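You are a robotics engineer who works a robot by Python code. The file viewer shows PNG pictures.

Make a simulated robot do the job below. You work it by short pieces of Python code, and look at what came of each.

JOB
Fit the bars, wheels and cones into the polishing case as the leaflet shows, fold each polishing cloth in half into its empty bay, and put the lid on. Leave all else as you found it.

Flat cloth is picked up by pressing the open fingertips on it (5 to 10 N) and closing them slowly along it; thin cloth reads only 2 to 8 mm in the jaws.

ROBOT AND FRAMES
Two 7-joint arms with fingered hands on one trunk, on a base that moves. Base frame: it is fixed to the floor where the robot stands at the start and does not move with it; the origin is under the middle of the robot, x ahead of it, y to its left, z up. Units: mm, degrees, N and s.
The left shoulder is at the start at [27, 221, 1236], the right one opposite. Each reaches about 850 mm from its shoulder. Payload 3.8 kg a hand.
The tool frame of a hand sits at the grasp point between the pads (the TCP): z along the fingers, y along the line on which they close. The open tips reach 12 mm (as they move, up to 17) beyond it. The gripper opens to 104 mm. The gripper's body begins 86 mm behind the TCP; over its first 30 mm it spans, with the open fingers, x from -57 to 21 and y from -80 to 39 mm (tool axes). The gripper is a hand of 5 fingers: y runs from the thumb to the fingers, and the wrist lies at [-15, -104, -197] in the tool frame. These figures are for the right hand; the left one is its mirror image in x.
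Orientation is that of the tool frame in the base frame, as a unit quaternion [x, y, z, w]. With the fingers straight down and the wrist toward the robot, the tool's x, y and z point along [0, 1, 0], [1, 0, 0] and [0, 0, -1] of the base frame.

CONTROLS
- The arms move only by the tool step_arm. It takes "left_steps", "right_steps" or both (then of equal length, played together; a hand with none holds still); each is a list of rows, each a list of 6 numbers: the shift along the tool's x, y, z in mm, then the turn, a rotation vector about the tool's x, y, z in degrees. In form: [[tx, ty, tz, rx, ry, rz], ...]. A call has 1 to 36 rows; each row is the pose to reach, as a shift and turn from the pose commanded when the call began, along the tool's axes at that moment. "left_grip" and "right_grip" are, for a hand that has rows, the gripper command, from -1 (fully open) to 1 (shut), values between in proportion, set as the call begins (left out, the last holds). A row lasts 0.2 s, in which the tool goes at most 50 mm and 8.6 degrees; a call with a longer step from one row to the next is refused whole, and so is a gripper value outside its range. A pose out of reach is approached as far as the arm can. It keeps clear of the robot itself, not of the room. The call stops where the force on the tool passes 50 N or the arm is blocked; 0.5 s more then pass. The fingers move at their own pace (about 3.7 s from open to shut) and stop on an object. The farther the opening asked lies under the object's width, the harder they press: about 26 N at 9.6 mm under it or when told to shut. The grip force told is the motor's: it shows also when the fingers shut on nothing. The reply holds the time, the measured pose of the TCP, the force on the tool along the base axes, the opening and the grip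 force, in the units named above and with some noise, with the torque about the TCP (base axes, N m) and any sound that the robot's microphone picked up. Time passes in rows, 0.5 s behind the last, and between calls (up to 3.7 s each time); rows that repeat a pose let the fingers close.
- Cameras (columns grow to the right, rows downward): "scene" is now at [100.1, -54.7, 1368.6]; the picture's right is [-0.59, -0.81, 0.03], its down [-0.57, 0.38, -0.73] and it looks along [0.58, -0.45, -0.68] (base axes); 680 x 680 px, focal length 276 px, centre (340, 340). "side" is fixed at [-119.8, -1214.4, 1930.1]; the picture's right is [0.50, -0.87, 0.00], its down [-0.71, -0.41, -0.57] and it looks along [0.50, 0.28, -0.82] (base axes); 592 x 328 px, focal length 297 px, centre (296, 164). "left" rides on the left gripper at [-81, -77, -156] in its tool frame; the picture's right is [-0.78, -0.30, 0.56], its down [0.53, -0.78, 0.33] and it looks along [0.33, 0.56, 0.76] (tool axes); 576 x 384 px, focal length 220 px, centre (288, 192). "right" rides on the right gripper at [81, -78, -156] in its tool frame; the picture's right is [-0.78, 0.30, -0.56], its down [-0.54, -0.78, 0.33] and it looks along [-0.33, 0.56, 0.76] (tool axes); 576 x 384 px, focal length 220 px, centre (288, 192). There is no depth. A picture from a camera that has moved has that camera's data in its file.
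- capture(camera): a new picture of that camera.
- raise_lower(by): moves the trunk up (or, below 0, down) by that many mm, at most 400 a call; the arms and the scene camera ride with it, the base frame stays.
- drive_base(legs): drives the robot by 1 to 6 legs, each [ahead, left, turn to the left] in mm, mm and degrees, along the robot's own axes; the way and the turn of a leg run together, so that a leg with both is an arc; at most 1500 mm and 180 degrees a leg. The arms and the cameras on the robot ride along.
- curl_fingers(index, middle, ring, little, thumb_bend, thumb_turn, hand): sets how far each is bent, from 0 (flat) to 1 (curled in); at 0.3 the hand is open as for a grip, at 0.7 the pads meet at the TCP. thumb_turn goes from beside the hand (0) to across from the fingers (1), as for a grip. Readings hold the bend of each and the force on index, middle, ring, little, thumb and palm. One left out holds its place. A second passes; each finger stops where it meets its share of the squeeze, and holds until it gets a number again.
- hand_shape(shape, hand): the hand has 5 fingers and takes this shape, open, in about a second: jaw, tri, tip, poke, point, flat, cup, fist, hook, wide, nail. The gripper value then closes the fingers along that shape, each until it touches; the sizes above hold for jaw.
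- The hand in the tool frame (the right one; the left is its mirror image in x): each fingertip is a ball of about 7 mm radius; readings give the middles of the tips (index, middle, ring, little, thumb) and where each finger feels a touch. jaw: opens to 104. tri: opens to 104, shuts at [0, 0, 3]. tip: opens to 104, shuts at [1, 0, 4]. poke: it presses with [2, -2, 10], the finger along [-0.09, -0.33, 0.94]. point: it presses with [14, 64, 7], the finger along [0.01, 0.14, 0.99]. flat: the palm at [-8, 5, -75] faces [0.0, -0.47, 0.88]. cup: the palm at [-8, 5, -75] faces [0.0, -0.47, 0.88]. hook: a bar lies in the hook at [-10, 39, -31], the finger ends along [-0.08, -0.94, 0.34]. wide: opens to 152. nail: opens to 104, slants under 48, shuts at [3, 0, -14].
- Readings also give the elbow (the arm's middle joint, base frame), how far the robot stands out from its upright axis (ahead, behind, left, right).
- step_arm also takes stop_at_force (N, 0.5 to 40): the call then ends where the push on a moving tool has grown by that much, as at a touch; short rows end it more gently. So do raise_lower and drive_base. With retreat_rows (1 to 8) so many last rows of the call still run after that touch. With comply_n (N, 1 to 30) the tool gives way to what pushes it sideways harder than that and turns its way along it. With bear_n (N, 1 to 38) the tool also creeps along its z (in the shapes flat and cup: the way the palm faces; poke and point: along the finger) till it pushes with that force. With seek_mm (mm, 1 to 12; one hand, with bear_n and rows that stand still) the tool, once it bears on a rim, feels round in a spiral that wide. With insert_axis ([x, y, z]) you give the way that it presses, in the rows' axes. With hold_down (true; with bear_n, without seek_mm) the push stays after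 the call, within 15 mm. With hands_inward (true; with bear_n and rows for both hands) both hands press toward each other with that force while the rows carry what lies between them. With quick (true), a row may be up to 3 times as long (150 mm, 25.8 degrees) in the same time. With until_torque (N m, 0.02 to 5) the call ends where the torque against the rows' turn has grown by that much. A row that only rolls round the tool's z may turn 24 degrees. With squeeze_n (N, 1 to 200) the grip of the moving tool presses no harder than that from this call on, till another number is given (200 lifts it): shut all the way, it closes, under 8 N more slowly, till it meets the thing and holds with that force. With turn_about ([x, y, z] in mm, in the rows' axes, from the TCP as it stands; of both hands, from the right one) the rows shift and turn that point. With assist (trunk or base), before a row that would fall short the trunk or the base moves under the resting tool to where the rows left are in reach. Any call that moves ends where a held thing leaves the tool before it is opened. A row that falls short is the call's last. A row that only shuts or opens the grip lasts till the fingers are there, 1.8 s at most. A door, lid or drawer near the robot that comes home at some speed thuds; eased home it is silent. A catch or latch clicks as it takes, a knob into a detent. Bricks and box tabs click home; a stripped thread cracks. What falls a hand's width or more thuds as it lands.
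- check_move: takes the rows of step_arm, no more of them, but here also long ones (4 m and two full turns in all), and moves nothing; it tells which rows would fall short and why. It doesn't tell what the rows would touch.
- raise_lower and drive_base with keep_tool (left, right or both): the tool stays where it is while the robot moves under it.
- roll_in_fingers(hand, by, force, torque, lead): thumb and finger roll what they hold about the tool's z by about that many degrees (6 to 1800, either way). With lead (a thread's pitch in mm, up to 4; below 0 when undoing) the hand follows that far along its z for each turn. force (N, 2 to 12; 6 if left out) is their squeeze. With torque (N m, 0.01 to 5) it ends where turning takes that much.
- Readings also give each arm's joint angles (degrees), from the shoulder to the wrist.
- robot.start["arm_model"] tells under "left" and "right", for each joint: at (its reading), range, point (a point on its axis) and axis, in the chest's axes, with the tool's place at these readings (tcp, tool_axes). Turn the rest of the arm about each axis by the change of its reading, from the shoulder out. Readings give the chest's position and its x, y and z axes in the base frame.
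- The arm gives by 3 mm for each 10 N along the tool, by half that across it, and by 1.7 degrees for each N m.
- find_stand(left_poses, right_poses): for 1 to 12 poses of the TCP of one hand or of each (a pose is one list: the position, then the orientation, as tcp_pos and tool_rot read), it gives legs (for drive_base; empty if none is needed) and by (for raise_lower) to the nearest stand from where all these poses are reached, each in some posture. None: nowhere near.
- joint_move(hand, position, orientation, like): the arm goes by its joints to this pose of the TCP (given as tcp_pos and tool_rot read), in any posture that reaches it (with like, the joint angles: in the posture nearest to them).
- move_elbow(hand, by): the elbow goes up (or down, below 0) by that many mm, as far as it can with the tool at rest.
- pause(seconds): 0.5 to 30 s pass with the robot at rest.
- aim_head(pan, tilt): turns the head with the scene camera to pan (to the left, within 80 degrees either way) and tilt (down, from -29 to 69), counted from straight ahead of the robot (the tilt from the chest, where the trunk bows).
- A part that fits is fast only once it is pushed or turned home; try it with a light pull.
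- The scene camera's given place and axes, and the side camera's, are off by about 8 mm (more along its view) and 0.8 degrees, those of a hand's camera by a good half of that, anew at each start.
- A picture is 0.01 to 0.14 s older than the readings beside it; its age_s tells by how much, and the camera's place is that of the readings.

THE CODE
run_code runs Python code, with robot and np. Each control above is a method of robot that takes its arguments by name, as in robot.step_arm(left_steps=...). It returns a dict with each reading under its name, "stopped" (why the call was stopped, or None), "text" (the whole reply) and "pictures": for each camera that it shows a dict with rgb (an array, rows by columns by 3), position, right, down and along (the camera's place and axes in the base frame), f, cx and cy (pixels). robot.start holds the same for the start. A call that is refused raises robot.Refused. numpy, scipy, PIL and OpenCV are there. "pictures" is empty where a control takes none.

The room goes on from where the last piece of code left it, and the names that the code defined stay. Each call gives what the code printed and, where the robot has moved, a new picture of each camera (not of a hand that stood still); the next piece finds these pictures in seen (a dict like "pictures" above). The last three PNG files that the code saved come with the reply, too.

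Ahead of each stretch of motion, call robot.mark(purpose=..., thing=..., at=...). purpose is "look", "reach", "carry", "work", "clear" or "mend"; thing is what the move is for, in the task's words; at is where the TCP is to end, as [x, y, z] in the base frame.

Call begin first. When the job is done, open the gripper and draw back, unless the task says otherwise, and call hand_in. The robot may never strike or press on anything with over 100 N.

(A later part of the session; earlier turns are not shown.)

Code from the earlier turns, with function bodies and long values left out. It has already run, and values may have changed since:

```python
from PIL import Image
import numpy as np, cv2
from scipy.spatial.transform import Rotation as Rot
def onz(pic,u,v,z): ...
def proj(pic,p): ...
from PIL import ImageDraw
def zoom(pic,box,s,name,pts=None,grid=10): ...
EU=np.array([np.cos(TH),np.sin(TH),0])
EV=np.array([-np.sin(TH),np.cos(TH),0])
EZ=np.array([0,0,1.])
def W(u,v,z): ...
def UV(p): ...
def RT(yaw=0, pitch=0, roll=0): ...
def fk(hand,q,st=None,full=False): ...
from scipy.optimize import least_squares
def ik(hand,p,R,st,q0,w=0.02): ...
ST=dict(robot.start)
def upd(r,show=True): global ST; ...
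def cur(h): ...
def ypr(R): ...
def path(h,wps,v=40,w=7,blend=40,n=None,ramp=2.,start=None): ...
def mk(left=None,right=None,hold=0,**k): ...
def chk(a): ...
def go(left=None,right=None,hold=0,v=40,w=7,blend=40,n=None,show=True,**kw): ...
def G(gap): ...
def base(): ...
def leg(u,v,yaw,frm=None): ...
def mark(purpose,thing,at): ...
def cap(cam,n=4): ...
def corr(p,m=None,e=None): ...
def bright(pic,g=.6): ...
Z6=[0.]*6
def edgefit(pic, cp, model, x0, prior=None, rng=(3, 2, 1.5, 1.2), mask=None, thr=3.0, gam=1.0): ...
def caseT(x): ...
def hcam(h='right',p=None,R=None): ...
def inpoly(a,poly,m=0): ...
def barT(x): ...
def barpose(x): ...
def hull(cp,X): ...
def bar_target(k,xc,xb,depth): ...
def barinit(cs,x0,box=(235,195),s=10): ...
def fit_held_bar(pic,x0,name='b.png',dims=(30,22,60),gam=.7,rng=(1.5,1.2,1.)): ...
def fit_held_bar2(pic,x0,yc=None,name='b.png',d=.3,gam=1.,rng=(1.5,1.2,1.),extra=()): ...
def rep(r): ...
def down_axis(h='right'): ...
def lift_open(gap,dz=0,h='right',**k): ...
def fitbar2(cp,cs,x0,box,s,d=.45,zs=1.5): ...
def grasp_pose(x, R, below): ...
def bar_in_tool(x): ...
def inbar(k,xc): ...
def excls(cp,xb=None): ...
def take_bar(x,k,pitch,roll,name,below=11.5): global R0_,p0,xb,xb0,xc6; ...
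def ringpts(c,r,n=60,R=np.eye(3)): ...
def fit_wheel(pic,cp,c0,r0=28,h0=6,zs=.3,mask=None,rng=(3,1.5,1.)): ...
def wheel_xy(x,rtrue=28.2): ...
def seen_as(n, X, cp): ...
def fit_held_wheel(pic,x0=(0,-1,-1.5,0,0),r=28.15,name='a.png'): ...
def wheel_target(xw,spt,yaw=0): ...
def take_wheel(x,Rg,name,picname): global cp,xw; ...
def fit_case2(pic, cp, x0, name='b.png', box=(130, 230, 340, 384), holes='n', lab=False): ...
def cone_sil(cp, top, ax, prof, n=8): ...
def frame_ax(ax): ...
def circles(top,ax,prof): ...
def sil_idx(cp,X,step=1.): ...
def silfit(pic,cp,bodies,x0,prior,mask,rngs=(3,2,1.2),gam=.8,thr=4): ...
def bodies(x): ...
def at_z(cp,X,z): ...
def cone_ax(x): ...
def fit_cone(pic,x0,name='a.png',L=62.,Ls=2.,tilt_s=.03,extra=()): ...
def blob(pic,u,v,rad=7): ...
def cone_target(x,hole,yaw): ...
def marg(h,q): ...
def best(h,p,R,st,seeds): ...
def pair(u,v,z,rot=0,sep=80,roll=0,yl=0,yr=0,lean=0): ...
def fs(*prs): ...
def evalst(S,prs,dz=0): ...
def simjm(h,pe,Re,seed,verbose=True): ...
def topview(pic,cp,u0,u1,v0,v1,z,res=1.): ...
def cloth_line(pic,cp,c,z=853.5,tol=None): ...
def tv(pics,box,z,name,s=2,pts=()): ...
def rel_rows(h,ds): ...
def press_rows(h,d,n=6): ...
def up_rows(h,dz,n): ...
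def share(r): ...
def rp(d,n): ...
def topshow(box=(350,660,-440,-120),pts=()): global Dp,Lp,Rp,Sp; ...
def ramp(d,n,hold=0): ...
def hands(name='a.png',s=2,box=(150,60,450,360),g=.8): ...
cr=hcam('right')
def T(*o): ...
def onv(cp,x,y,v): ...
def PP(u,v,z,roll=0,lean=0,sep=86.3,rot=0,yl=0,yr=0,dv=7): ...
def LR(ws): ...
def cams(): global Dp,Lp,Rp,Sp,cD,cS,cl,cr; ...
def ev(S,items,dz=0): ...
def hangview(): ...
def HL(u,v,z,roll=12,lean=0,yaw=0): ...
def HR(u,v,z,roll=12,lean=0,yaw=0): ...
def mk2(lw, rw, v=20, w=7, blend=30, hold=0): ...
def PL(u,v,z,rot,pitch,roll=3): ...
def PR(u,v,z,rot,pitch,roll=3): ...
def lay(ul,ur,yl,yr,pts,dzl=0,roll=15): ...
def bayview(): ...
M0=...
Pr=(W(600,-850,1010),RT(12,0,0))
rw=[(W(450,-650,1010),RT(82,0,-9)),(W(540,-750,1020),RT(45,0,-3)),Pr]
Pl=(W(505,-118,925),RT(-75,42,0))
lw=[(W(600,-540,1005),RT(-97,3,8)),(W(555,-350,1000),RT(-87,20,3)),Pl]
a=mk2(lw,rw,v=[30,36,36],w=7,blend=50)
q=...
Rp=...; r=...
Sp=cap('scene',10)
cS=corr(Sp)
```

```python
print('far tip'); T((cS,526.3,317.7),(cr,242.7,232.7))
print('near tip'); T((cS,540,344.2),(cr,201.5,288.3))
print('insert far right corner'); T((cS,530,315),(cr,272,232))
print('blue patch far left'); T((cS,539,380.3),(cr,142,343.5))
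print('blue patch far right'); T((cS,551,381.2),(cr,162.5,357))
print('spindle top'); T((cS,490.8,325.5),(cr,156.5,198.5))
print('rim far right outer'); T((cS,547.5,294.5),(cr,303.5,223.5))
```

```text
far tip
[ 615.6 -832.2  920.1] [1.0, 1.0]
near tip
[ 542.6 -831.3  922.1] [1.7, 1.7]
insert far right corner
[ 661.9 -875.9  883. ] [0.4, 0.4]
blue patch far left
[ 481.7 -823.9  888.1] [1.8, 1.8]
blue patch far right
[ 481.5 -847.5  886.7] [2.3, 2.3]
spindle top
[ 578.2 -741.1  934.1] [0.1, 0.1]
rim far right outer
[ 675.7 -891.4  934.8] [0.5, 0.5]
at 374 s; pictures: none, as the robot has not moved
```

```python
mark('reach','lid',W(789.6,-1133.5,876))
r=upd(robot.drive_base(legs=[leg(120,-790,0)])); print(base())
cams(); Rp=cap('right',4); Sp=cap('scene',6); cS=corr(Sp)
K=W(789.6,-1133.5,890.7); print(proj(cS,K),proj(cr,K))
x,y=proj(cr,K).astype(int); zoom(bright(Rp,.6),(x-40,y-35,x+40,y+45),10,'a.png',grid=10,pts=[proj(cr,K)])
x,y=proj(cS,K).astype(int); zoom(bright(Sp,.6),(x-25,y-20,x+25,y+30),14,'b.png',grid=10,pts=[proj(cS,K)])
```

```text
t 376.8 stopped: None
  left uvz [ 512.8 -408.2  923.2] ypr [-70.2  42.1  -0.1] F [0.4 0.  1. ] gap 33.2 gf 0.0 ff [0.0, 0.0, 0.0, 0.0, 0.0, 0.0] q [  -3   67   -8   74  153  -80 -108]
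  right uvz [  672.1 -1128.6  1009.6] ypr [17.4 -0.1  0.1] F [-0.5  0.5  0.5] gap 55.4 gf 0.0 ff [0.0, 0.0, 0.0, 0.0, 0.0, 0.0] q [ 44  61 -31  95  67 -67   2]
[ 117.5 -783.6   -0.4]
[518.4 296.3] [286.2 200.6]
at 377 s; pictures: scene, right, left, side, a.png, b.png
```

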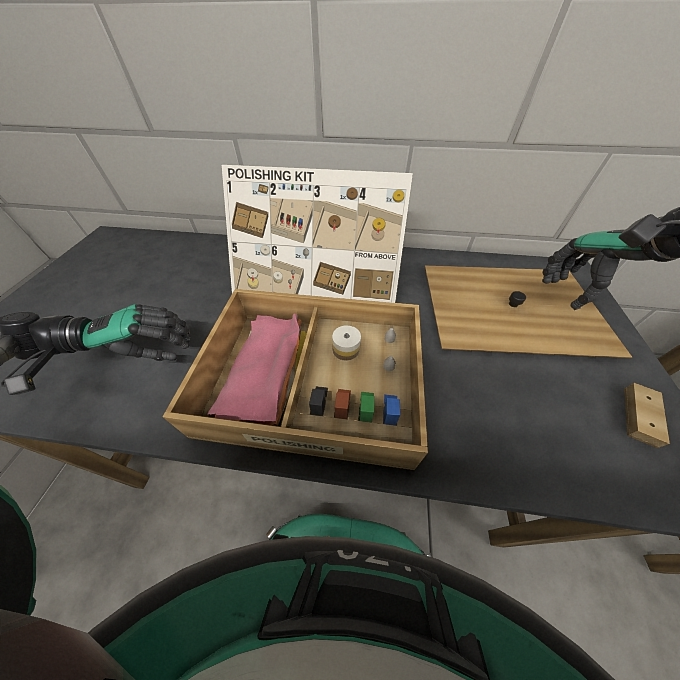

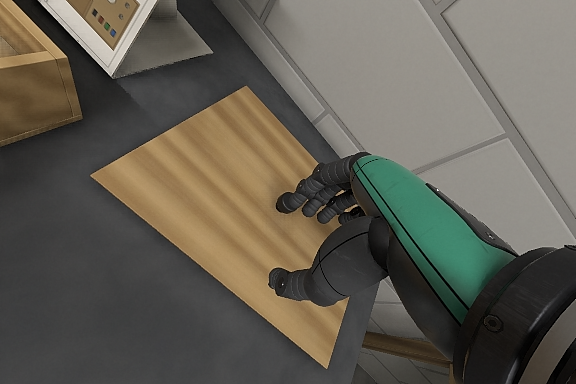

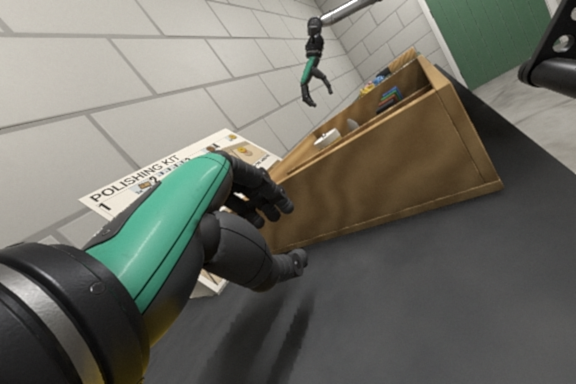

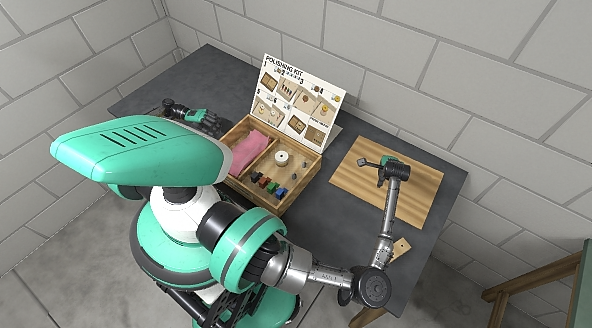

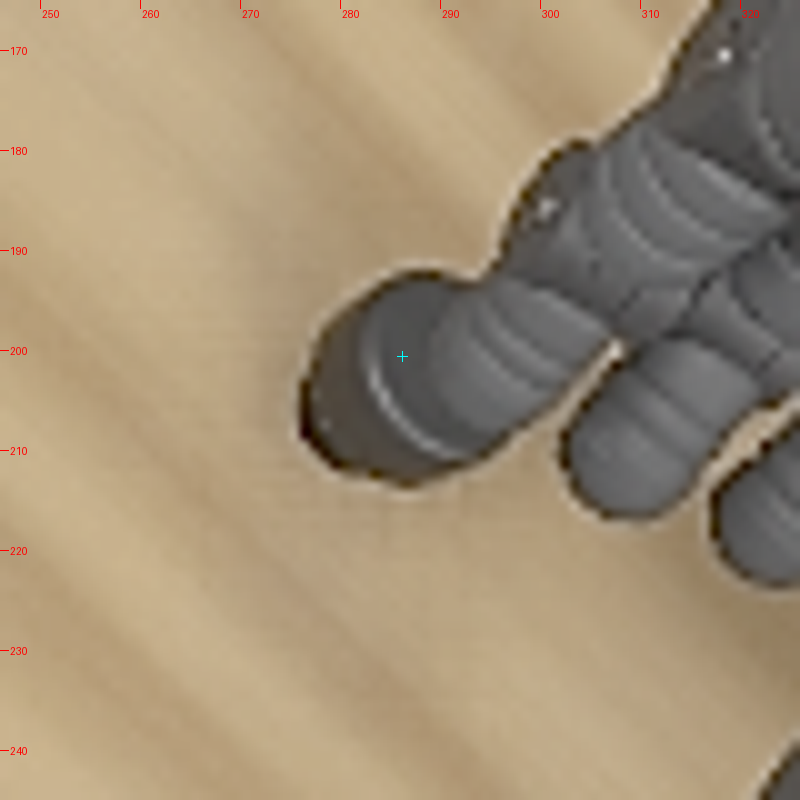

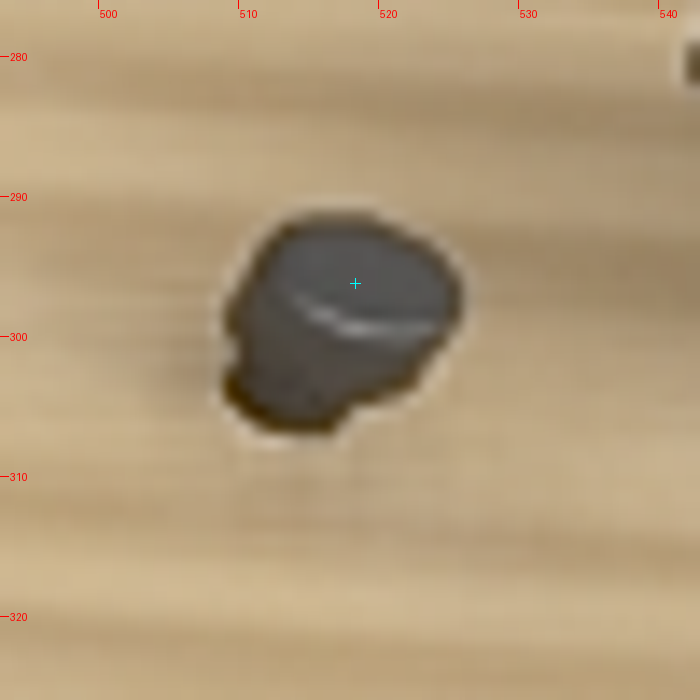

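```python
def Rrect(x): return np.c_[EU,EV,EZ]@Rot.from_euler('ZYX',[x[3],x[4],x[5]],degrees=True).as_matrix()
def rect_model(sides='nflr',n=40,dz=0,inset=0):
    def model(x):
        c=W(*x[:3]); R=Rrect(x); a,b=x[6]/2-inset,x[7]/2-inset; t=np.linspace(-.96,.96,n); A=[];B=[]
        for s in sides:
            if s in'nf': P=np.c_[np.full(n,-a if s=='n' else a),t*b,np.full(n,dz)]; d=[0,1,0]
            else: P=np.c_[t*a,np.full(n,b if s=='l' else -b),np.full(n,dz)]; d=[1,0,0]
            A.append(c+P@R.T); B.append(c+(P+d)@R.T)
        return np.concatenate(A),np.concatenate(B)
    return model
def pri(x0,sd): return lambda x:(x-np.array(x0))/np.array(sd)
def showfit(pic,inf,box,s,name):
    im=Image.fromarray(bright(pic,.8)['rgb']).crop(box); im=im.resize((int(im.width*s),int(im.height*s)),Image.BICUBIC); d=ImageDraw.Draw(im)
    for I in (inf if isinstance(inf,list) else [inf]):
        for p in I['a']: x,y=(p[0]-box[0])*s,(p[1]-box[1])*s; d.ellipse([x-1,y-1,x+1,y+1],fill=(255,0,0))
        for p in I['tgt']: x,y=(p[0]-box[0])*s,(p[1]-box[1])*s; d.point([x,y],fill=(0,255,255))
    im.save(name)
np.set_printoptions(precision=1,suppress=True)
x0=[790,-1133.9,862.5,4,0,0,300,400]
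xl,il=edgefit(Sp,cS,rect_model('nflr'),x0,prior=pri(x0,[20,20,.01,3,.01,.01,10,10])); print('lid scene',xl,il['n'],round(il['med'],2))
x0=[517.5,-680.3,944.5,0,0,0,299,400.5]
xc,ic=edgefit(Sp,cS,rect_model('flr'),x0,prior=pri(x0,[20,20,.01,3,.01,.01,.5,10]),rng=(2,1.5,1.2)); print('case scene',xc,ic['n'],round(ic['med'],2))
showfit(Sp,[il,ic],(150,250,660,480),2.6,'a.png')
ct=hcam('right'); x0=[790,-1133.9,856.5,4,0,0,300,400]
xr,ir=edgefit(Rp,ct,rect_model('nflr'),x0,prior=pri(x0,[20,20,10,3,.7,.7,.5,.5]),rng=(5,3,2,1.2),mask=lambda a:~((a[:,0]>268)&(a[:,1]>150)&(a[:,1]<310)&(a[:,0]>310))); print('lid right cam (told frame)',xr,ir['n'],round(ir['med'],2),ir['sd'])
showfit(Rp,ir,(70,60,420,384),3,'b.png')
print(UV(onz(ct,290.5,201.5,xr[2]+28)))
```

```text
lid scene [  790.  -1134.7   862.5     4.     -0.     -0.    301.1   400.4] 157 0.07
case scene [ 519.6 -679.4  944.5    0.1   -0.    -0.   299.   401.1] 120 0.08
lid right cam (told frame) [  788.8 -1138.3   863.1     3.6     0.1    -0.2   300.1   399.9] 110 0.06 [0.3 0.4 0.3 0.1 0.2 0.2 0.5 0.5]
[  789.9 -1138.4   891.1]
at 377 s; pictures: a.png, b.png
```

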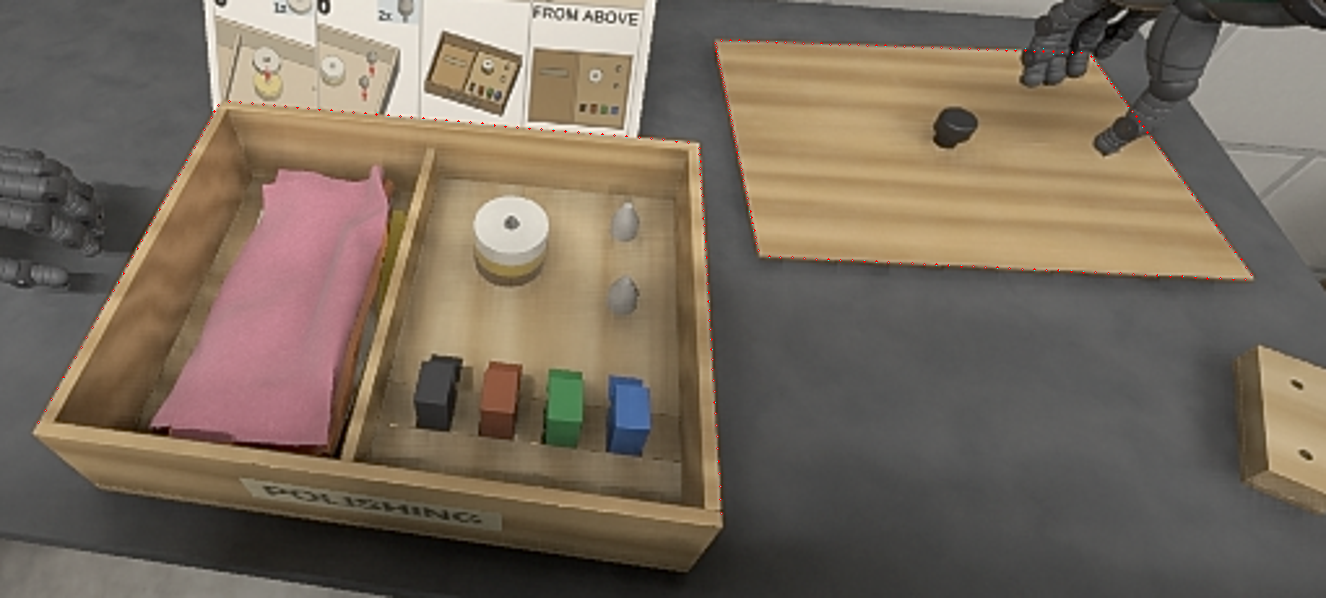

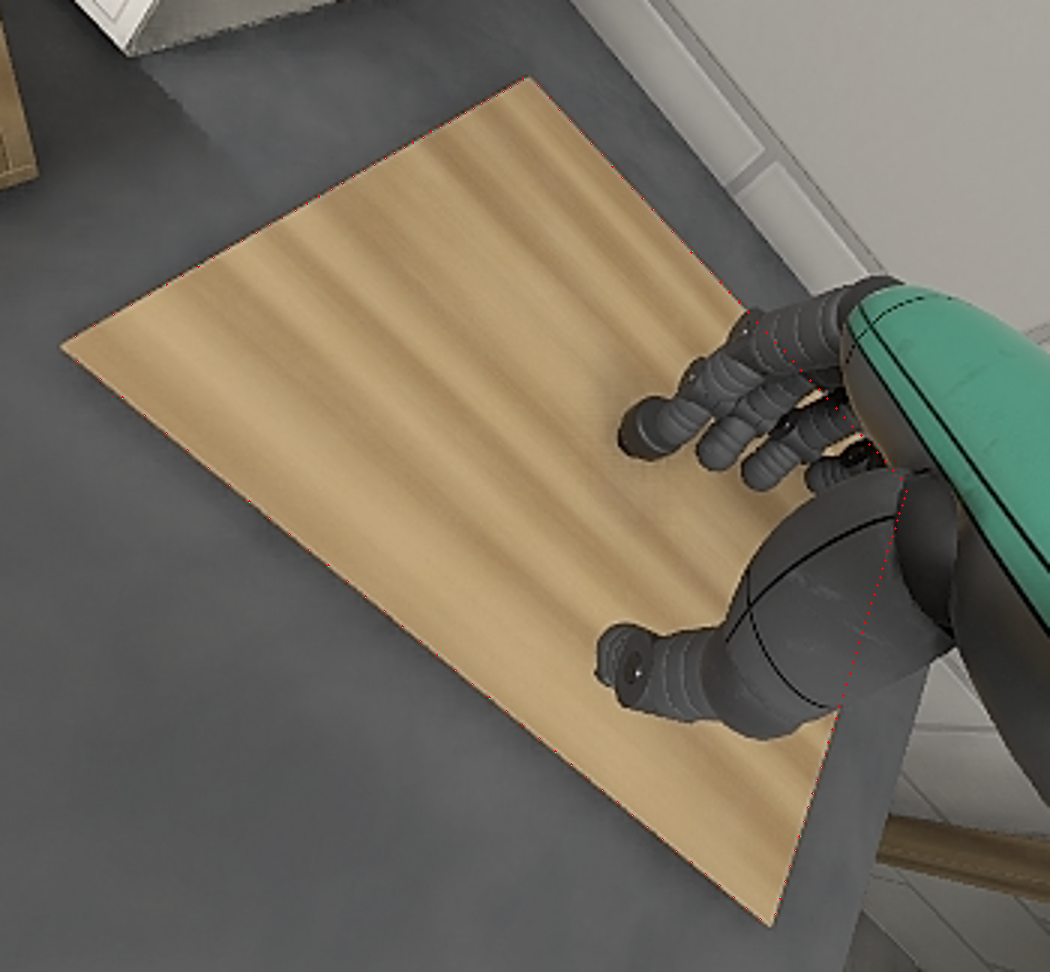

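```python
Rk=RT(14,0,0)
kn=W(789.3,-1137.5,0); tcp=kn+Rk@np.array([2.,0,0])
hov=(tcp+918*EZ,Rk)
a=mk(right=[(W(770,-1135,975),Rk),hov],v=24,blend=40); r=chk(a)
mark('reach','lid',tcp+883*EZ)
if 'every row is in reach' in r['text']:
    r=upd(robot.step_arm(**a))
    Rp=cap('right',5); ct=hcam('right'); Sp=cap('scene',5); cS=corr(Sp)
    K=W(789.3,-1137.5,891); x,y=proj(ct,K).astype(int); zoom(bright(Rp,.55),(x-50,y-50,x+50,y+50),9,'a.png',grid=10,pts=[proj(ct,K)])
    x,y=proj(cS,K).astype(int); zoom(bright(Sp,.6),(x-40,y-50,x+40,y+30),10,'b.png',grid=10)
```

```text
9 rows: every row is in reach
right fingertips at the last pose, as now bent (base frame): [[685.0, -1210.0, 914.0], [687.0, -1227.0, 914.0], [689.0, -1242.0, 918.0], [694.0, -1258.0, 930.0], [615.0, -1225.0, 915.0]]
t 379.0 stopped: None
  left uvz [ 512.9 -408.3  923.3] ypr [-70.2  42.1  -0.1] F [ 0.2 -0.1  0.6] gap 33.2 gf 0.0 ff [0.1, 0.1, 0.0, 0.1, 0.1, 0.1] q [  -3   67   -8   74  153  -80 -108]
  right uvz [  788.4 -1136.    917.1] ypr [13.9 -0.3 -0.2] F [-0.4  0.2  0.4] gap 55.4 gf 0.0 ff [0.0, 0.0, 0.1, 0.1, 0.1, 0.1] q [ 58  35 -38  52  59 -57 -14]
at 379 s; pictures: scene, right, side, a.png, b.png
```

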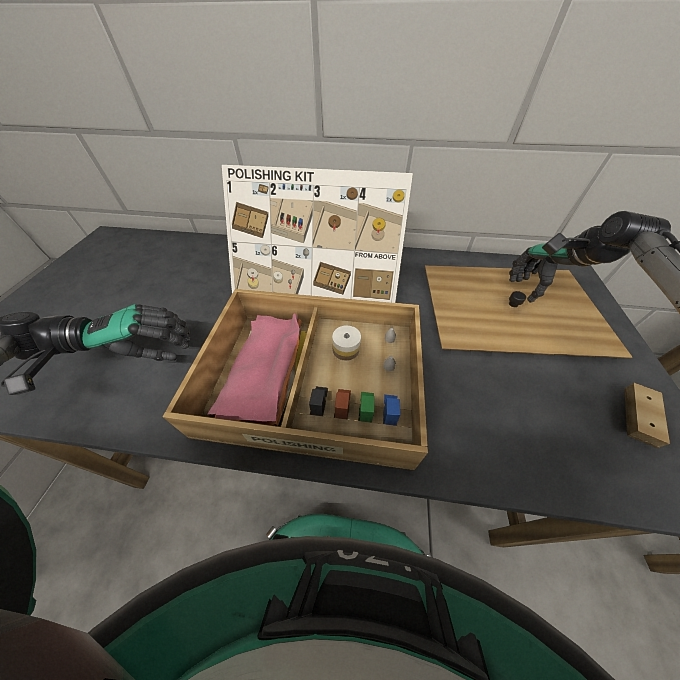

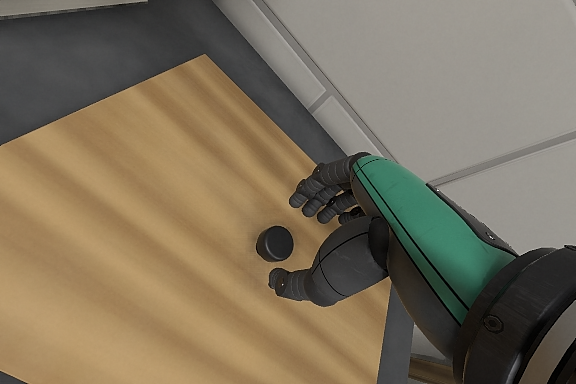

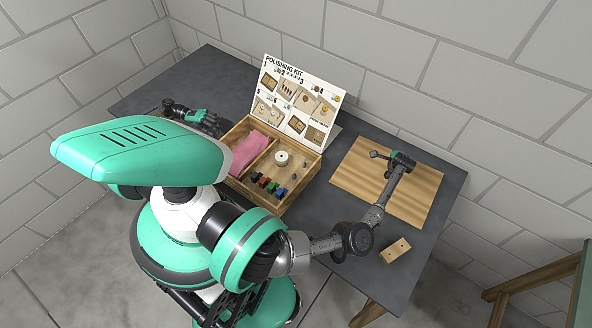

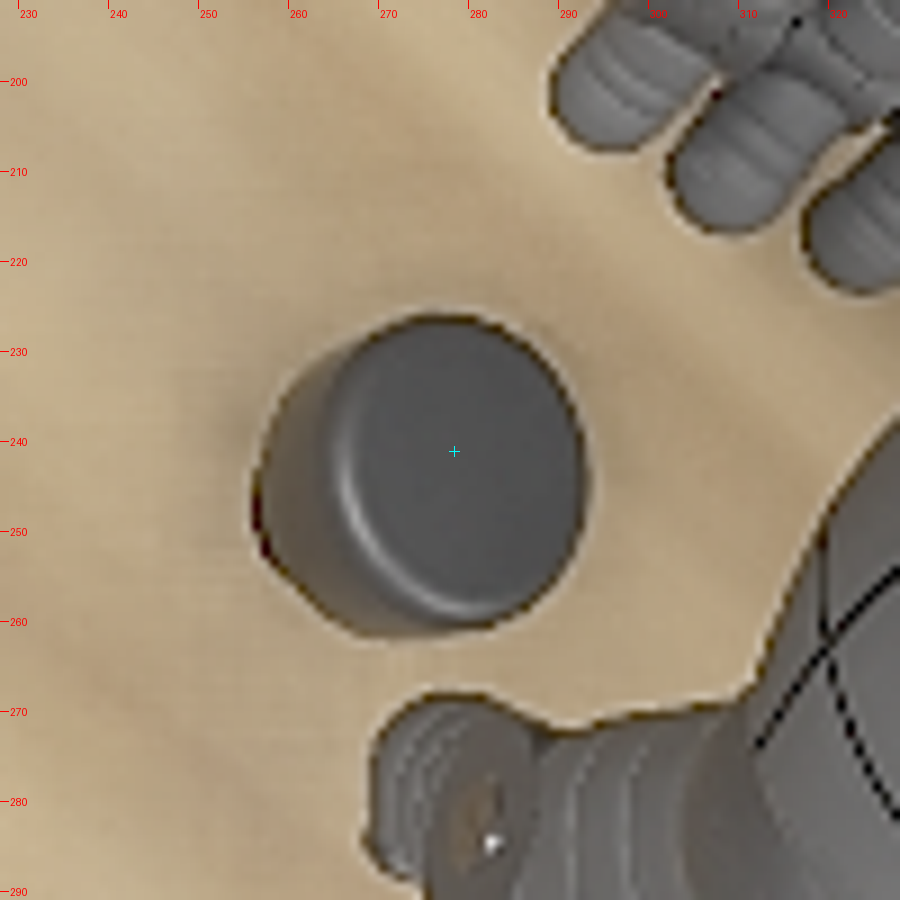

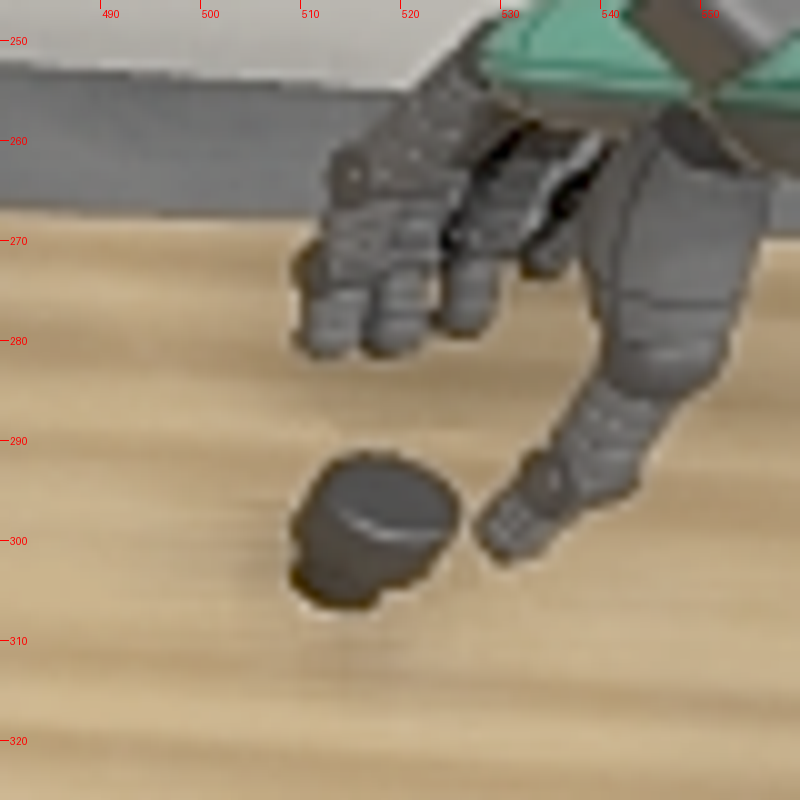

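```python
p,R=cur('right'); tips=np.array(ST['right_fingertips'])
obs={0:(512.5,278.7),1:(519.3,278.5),4:(530.7,299.2)}
def f(x):
    d=x[:3]; K=x[3:]; res=[]
    for i,o in obs.items(): res+=list(proj(cS,p+d+R@tips[i])-o)
    res+=list(proj(cS,K)-[518.4,295.7])
    res+=list(proj(hcam('right',p+d,R),K)-[278.8,243.3])
    res+=[(K[2]-890.7)/1.]+list(d/12)
    return np.array(res)
s=least_squares(f,np.r_[0,0,0,W(789.6,-1134,890.7)]); d=s.x[:3]; K=s.x[3:]
print('true-told',d@np.c_[EU,EV,EZ],'knob',UV(K),'res',s.fun.round(2)); print('knob top in tool',R.T@(K-p-d))
x0=[789,-1138,860,3.7,0,0,300,400]
xr,ir=edgefit(Rp,ct,rect_model('flr'),x0,prior=pri(x0,[20,20,10,3,.7,.7,.3,.3]),rng=(5,3,2,1.2),mask=lambda a:~((a[:,0]>300)&(a[:,1]>145)&(a[:,1]<292))&(a[:,0]>3)&(a[:,1]<380)); print('lid right cam (told frame)',xr,ir['n'],round(ir['med'],2),ir['sd'])
print('top in tool by lid fit',R.T@(W(xr[0],xr[1],xr[2]+28.2)-p))
```

```text
true-told [1.5 4.9 1.8] knob [  790.6 -1134.7   890.7] res [-0.2  0.6 -0.1  0.4 -0.  -1.1  0.4  0.3 -0.1 -0.2  0.   0.2  0.4  0.1]
knob top in tool [-3.7 -0.  28.2]
lid right cam (told frame) [  788.4 -1138.7   862.      3.3     0.1    -0.1   300.    400. ] 59 0.06 [0.8 0.6 0.3 0.1 0.2 0.2 0.3 0.3]
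top in tool by lid fit [-2.7 -0.5 26.9]
at 379 s; pictures: none, as the robot has not moved
```

```python
p,R=cur('right')
r=go(right=[(p+R@np.array([-1.,-.3,34.]),R)],v=10)
M0['right']=(np.array(r['right_ft_force']),np.array(r['right_moment']))
r=upd(robot.step_arm(right_steps=[Z6],right_grip=1,squeeze_n=200)); print(r['right_fingertips'],r.get('right_touch'))
Rp=cap('right',3); zoom(bright(Rp,.55),(240,180,350,290),8,'a.png',grid=10)
```

```text
t 380.4 stopped: None
  left uvz [ 512.8 -408.4  923.2] ypr [-70.2  42.1  -0.1] F [ 0.  -0.2  0.8] gap 33.2 gf 0.1 ff [0.1, 0.1, 0.0, 0.0, 0.0, 0.0] q [  -3   67   -8   74  153  -80 -108]
  right uvz [  788.5 -1136.6   883.6] ypr [13.9 -0.2 -0.2] F [-0.7  0.1  0.7] gap 55.4 gf 0.0 ff [0.0, 0.0, 0.0, 0.1, 0.0, 0.0] q [ 57  33 -38  47  59 -53 -17]
t 382.5 stopped: None
  left uvz [ 512.5 -408.4  923.4] ypr [-70.3  42.1  -0. ] F [ 0.1 -0.1  0.8] gap 33.2 gf 0.1 ff [0.1, 0.0, 0.1, 0.1, 0.1, 0.1] q [  -3   67   -8   74  153  -80 -108]
  right uvz [  787.6 -1136.7   884.2] ypr [13.9 -0.2 -0.1] F [-0.9  0.1  0.8] gap 23.5 gf 26.0 ff [9.7, 7.3, 0.0, 0.0, 19.3, 0.1] q [ 57  33 -38  47  59 -54 -17]
  extra {'right_touch': [[4.1, 16.0, 4.3], [-9.0, 16.2, 4.9], None, None, [0.1, -16.0, 4.2]]}
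[[6.8, 19.6, 3.9], [-11.5, 20.8, 3.9], [-27.1, 15.3, 1.2], [-43.0, 17.4, -11.2], [0.2, -19.3, 2.8]] [[4.1, 16.0, 4.3], [-9.0, 16.2, 4.9], None, None, [0.1, -16.0, 4.2]]
at 383 s; pictures: scene, right, side, a.png
```

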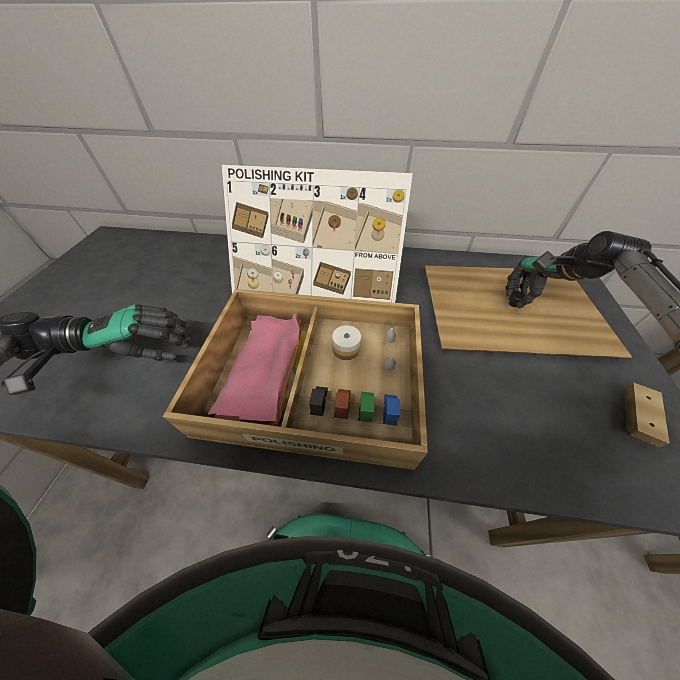

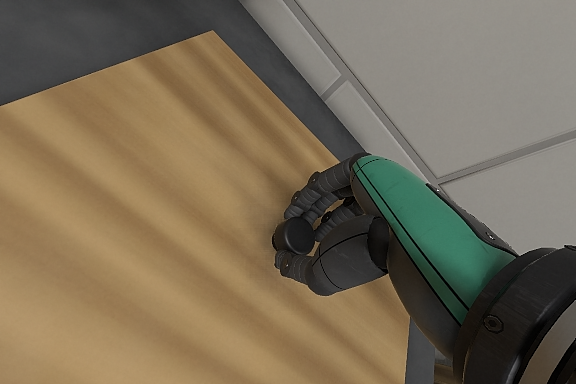

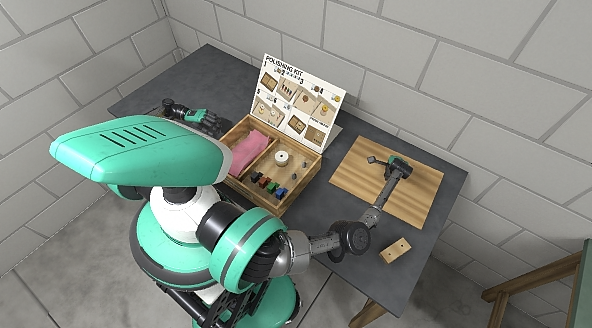

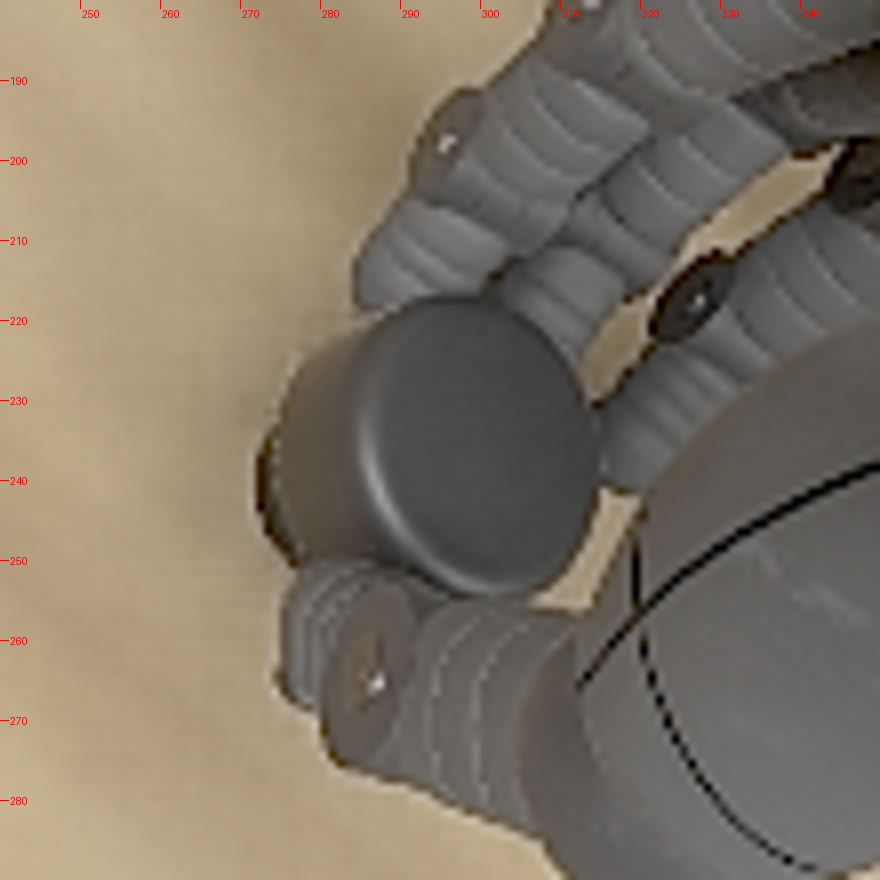

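```python
p,R=cur('right')
mark('carry','lid',W(519,-680,970))
r=go(right=[(p+20*EZ,R),(p+70*EZ-15*EU,R)],v=10,blend=10); print(r['right_fingertips'],r.get('right_touch'),r['right_moment'])
cams()
def lidfit(x0,pic=None,cp=None,th=5.,name='a.png',box=(380,200,680,400),mask=None,rng=(4,2.5,1.5,1.2)):
    pic=pic or Sp; cp=cp or cS
    x,inf=edgefit(pic,cp,rect_model('nflr'),x0,prior=pri(x0,[20,20,8,4,4,4,.5,.5]),rng=rng,mask=mask); showfit(pic,inf,box,3.5,name); return x,inf
pp=UV(cur('right')[0])
x,inf=lidfit([pp[0]+2,pp[1]+2,pp[2]-21,4,0,0,301,400.4]); print(x,inf['n'],round(inf['med'],2),inf['sd'])
zoom(bright(cap('left',5),.8),(280,20,460,160),6,'b.png',grid=0)
```

```text
t 385.4 stopped: None
  left uvz [ 513.5 -408.6  923.3] ypr [-70.2  42.1  -0.1] F [-0.1  0.1  0.7] gap 33.2 gf 0.1 ff [0.0, 0.1, 0.0, 0.0, 0.0, 0.1] q [  -3   67   -8   74  153  -80 -108]
  right uvz [  773.7 -1136.2   953.9] ypr [14.  -0.3 -0.2] F [-0.6  0.  -5.6] gap 22.1 gf 25.9 ff [13.0, 10.9, 0.0, 0.0, 21.3, 0.1] q [ 57  40 -36  62  58 -63 -10]
  extra {'right_touch': [[3.6, 17.6, 3.8], [-10.4, 16.4, 5.1], None, None, [-0.8, -14.3, 3.2]]}
[[6.8, 19.6, 3.9], [-10.2, 20.6, 4.6], [-27.1, 15.3, 1.2], [-43.0, 17.4, -11.2], [-1.1, -18.4, 3.0]] [[3.6, 17.6, 3.8], [-10.4, 16.4, 5.1], None, None, [-0.8, -14.3, 3.2]] [-0.01, -0.03, -0.02]
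[  778.7 -1136.4   929.3     2.      2.5     0.    305.    400.3] 157 0.07 [1.5 0.7 1.1 0.1 0.1 0.1 1.6 0.5]
at 385 s; pictures: scene, right, side, a.png, b.png
```

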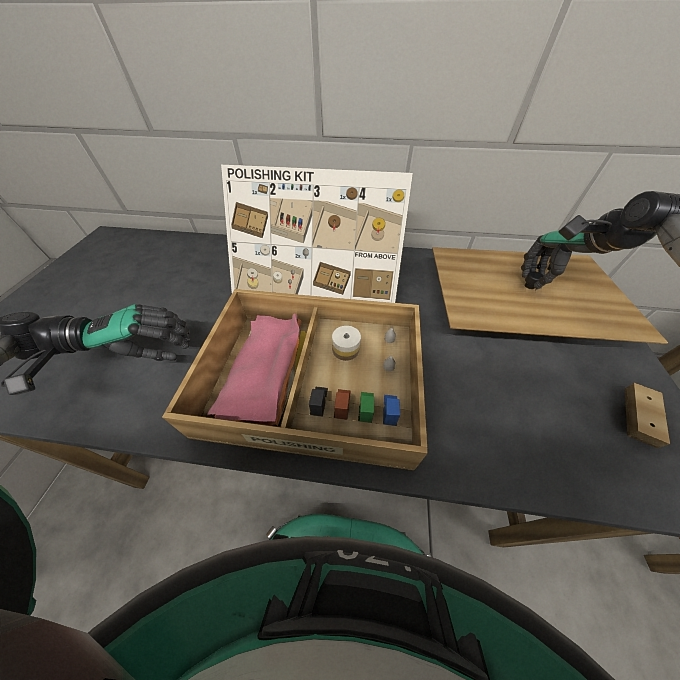

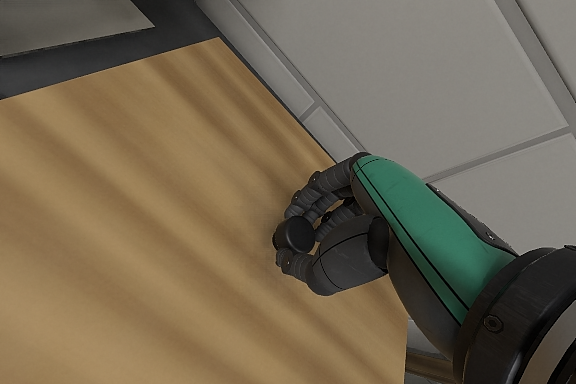

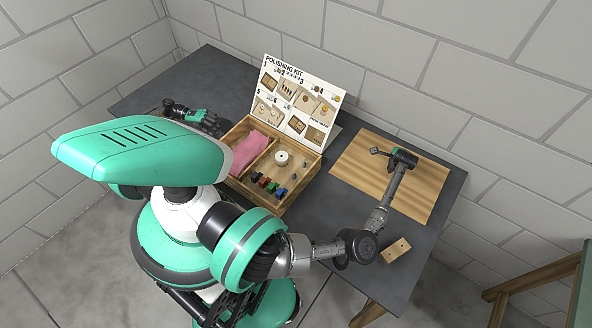

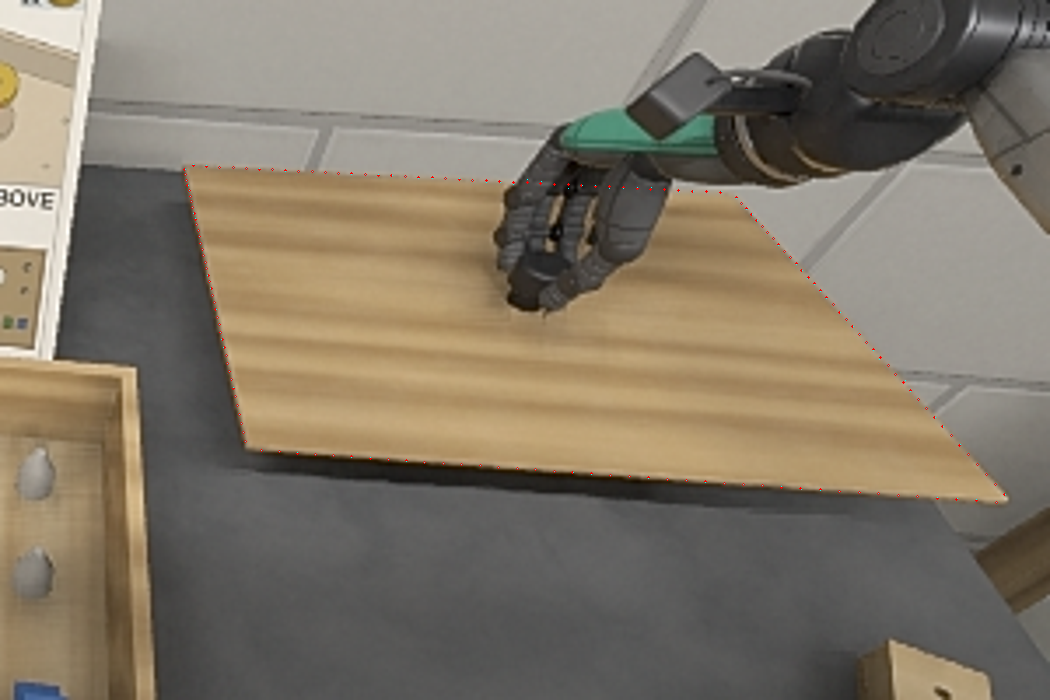

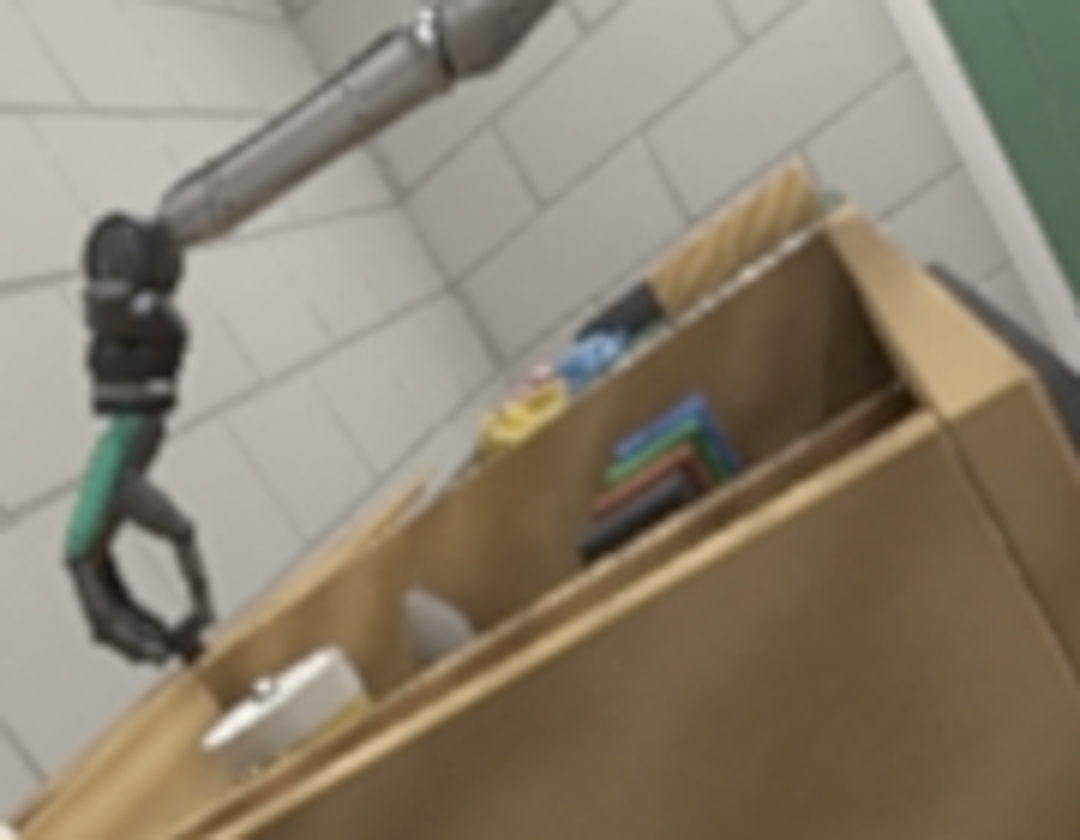

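```python
p,R=cur('right')
B=np.c_[EU,EV,EZ]
Rl=Rrect(x)                       # lid axes in the base frame
Rt=Rrect([0,0,0,.1,0,0])@Rl.T@R   # tool orientation that makes the lid level and square
print(ypr(Rt))
wp=[(W(650,-1110,1018),Rt),(W(545,-900,1028),Rt),(W(518,-683,1020),Rt)]
a=mk(right=wp,v=24,blend=70); r=chk(a)
q=ST['right_joint angles']
for p_,R_ in path('right',wp,v=24,blend=70)[::3]:
    q,e,_=ik('right',p_,R_,ST,q); pts=fk('right',q,ST,True)[2]; el=UV(pts[3]); c=UV(p_)
    dd=np.linalg.norm(np.maximum(abs(el-(c-[0,0,25]))-[150,200,5],0))
    print(c.round(),q.round(),el.round(),'elbow-lid',round(dd))
```

```text
[12.1  2.2  0.4]
27 rows: every row is in reach
right fingertips at the last pose, as now bent (base frame): [[454.0, -732.0, 1015.0], [456.0, -748.0, 1014.0], [452.0, -765.0, 1018.0], [454.0, -781.0, 1031.0], [415.0, -741.0, 1014.0]]
[  768. -1135.   957.] [ 56.  41. -36.  64.  58. -63.  -8.] [  344. -1189.  1117.] elbow-lid 328
[  712. -1123.   986.] [ 46.  52. -32.  87.  59. -66.   4.] [  295. -1231.  1116.] elbow-lid 306
[  654. -1095.  1012.] [ 38.  62. -29. 106.  58. -68.  17.] [  254. -1260.  1130.] elbow-lid 286
[  614. -1039.  1021.] [ 37.  62. -29. 119.  53. -72.  29.] [  250. -1261.  1128.] elbow-lid 250
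[ 583. -976. 1024.] [ 39.  56. -34. 127.  46. -80.  38.] [  268. -1244.  1110.] elbow-lid 207
[ 555. -912. 1027.] [ 42.  47. -41. 132.  38. -90.  46.] [  298. -1210.  1087.] elbow-lid 166
[ 538. -844. 1026.] [ 47.  35. -50. 131.  30. -98.  52.] [  335. -1158.  1070.] elbow-lid 141
[ 529. -775. 1023.] [  51.   22.  -58.  125.   24. -103.   57.] [  364. -1097.  1063.] elbow-lid 136
[ 521. -705. 1021.] [  54.   10.  -64.  116.   19. -105.   61.] [  381. -1034.  1065.] elbow-lid 143
at 385 s; pictures: scene, side
```

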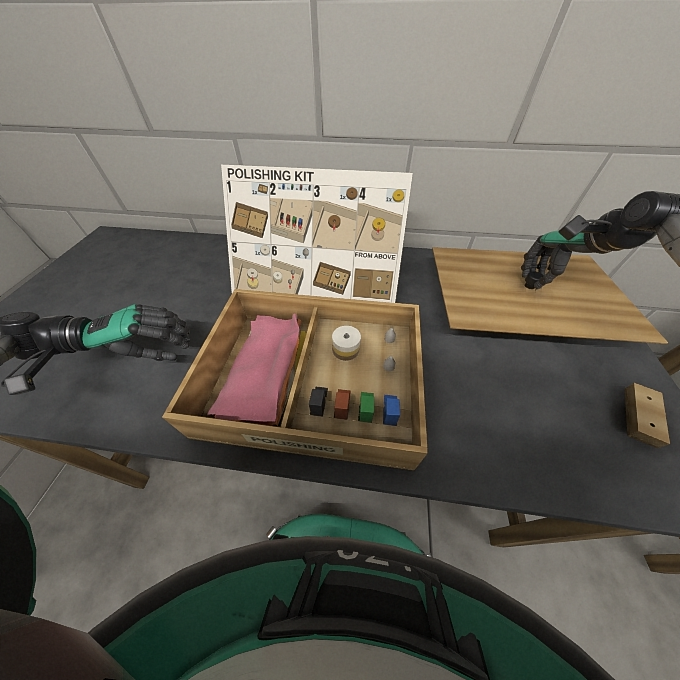

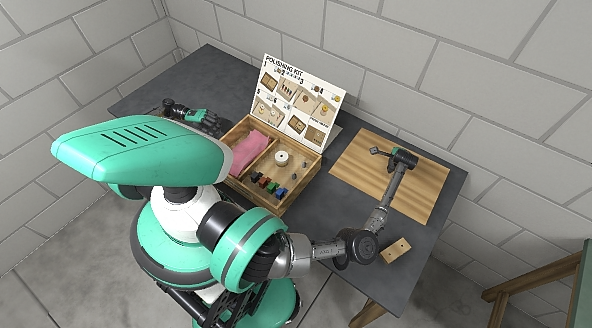

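```python
mark('carry','lid',W(518,-683,970))
r=upd(robot.step_arm(**a)); print(r['right_fingertips'],r.get('right_touch'),UV(r['right_elbow']))
cams(); Sp=cap('scene',6); cS=corr(Sp); Lp=cap('left',6)
pp=UV(cur('right')[0])
x,inf=lidfit([pp[0]+2,pp[1]+2,pp[2]-21,0,0,0,301,400.4],box=(130,230,470,480),rng=(7,4,2.5,1.5,1.2)); print(x,inf['n'],round(inf['med'],2),inf['sd'])
zoom(bright(Lp,.8),(240,10,520,260),4.2,'b.png',grid=20)
```

```text
t 391.3 stopped: None
  left uvz [ 513.1 -408.2  923.2] ypr [-70.2  42.1  -0.1] F [ 0.2 -0.5  0.7] gap 33.2 gf 0.1 ff [0.1, 0.0, 0.0, 0.0, 0.0, 0.0] q [  -3   67   -8   74  153  -80 -108]
  right uvz [ 516.9 -682.6 1018.6] ypr [12.2  2.4  0.3] F [-0.5  0.3 -5.8] gap 22.7 gf 25.3 ff [12.0, 11.0, 0.1, 0.0, 20.8, 0.0] q [  63    9  -72  113   26 -102   70]
  extra {'right_touch': [[3.7, 15.5, 4.5], [-9.6, 16.9, 4.1], None, None, [-1.3, -15.3, 3.8]]}
[[6.8, 19.6, 3.9], [-10.7, 20.7, 4.4], [-27.1, 15.3, 1.2], [-43.0, 17.4, -11.2], [-0.2, -19.9, 3.3]] [[3.7, 15.5, 4.5], [-9.6, 16.9, 4.1], None, None, [-1.3, -15.3, 3.8]] [  403.9 -1030.8  1100.9]
[ 517.9 -684.4  998.3    0.2   -1.7    1.2  300.9  400.5] 136 0.08 [0.3 0.2 0.4 0.  0.1 0.1 0.4 0.5]
at 391 s; pictures: scene, right, side, a.png, b.png
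```

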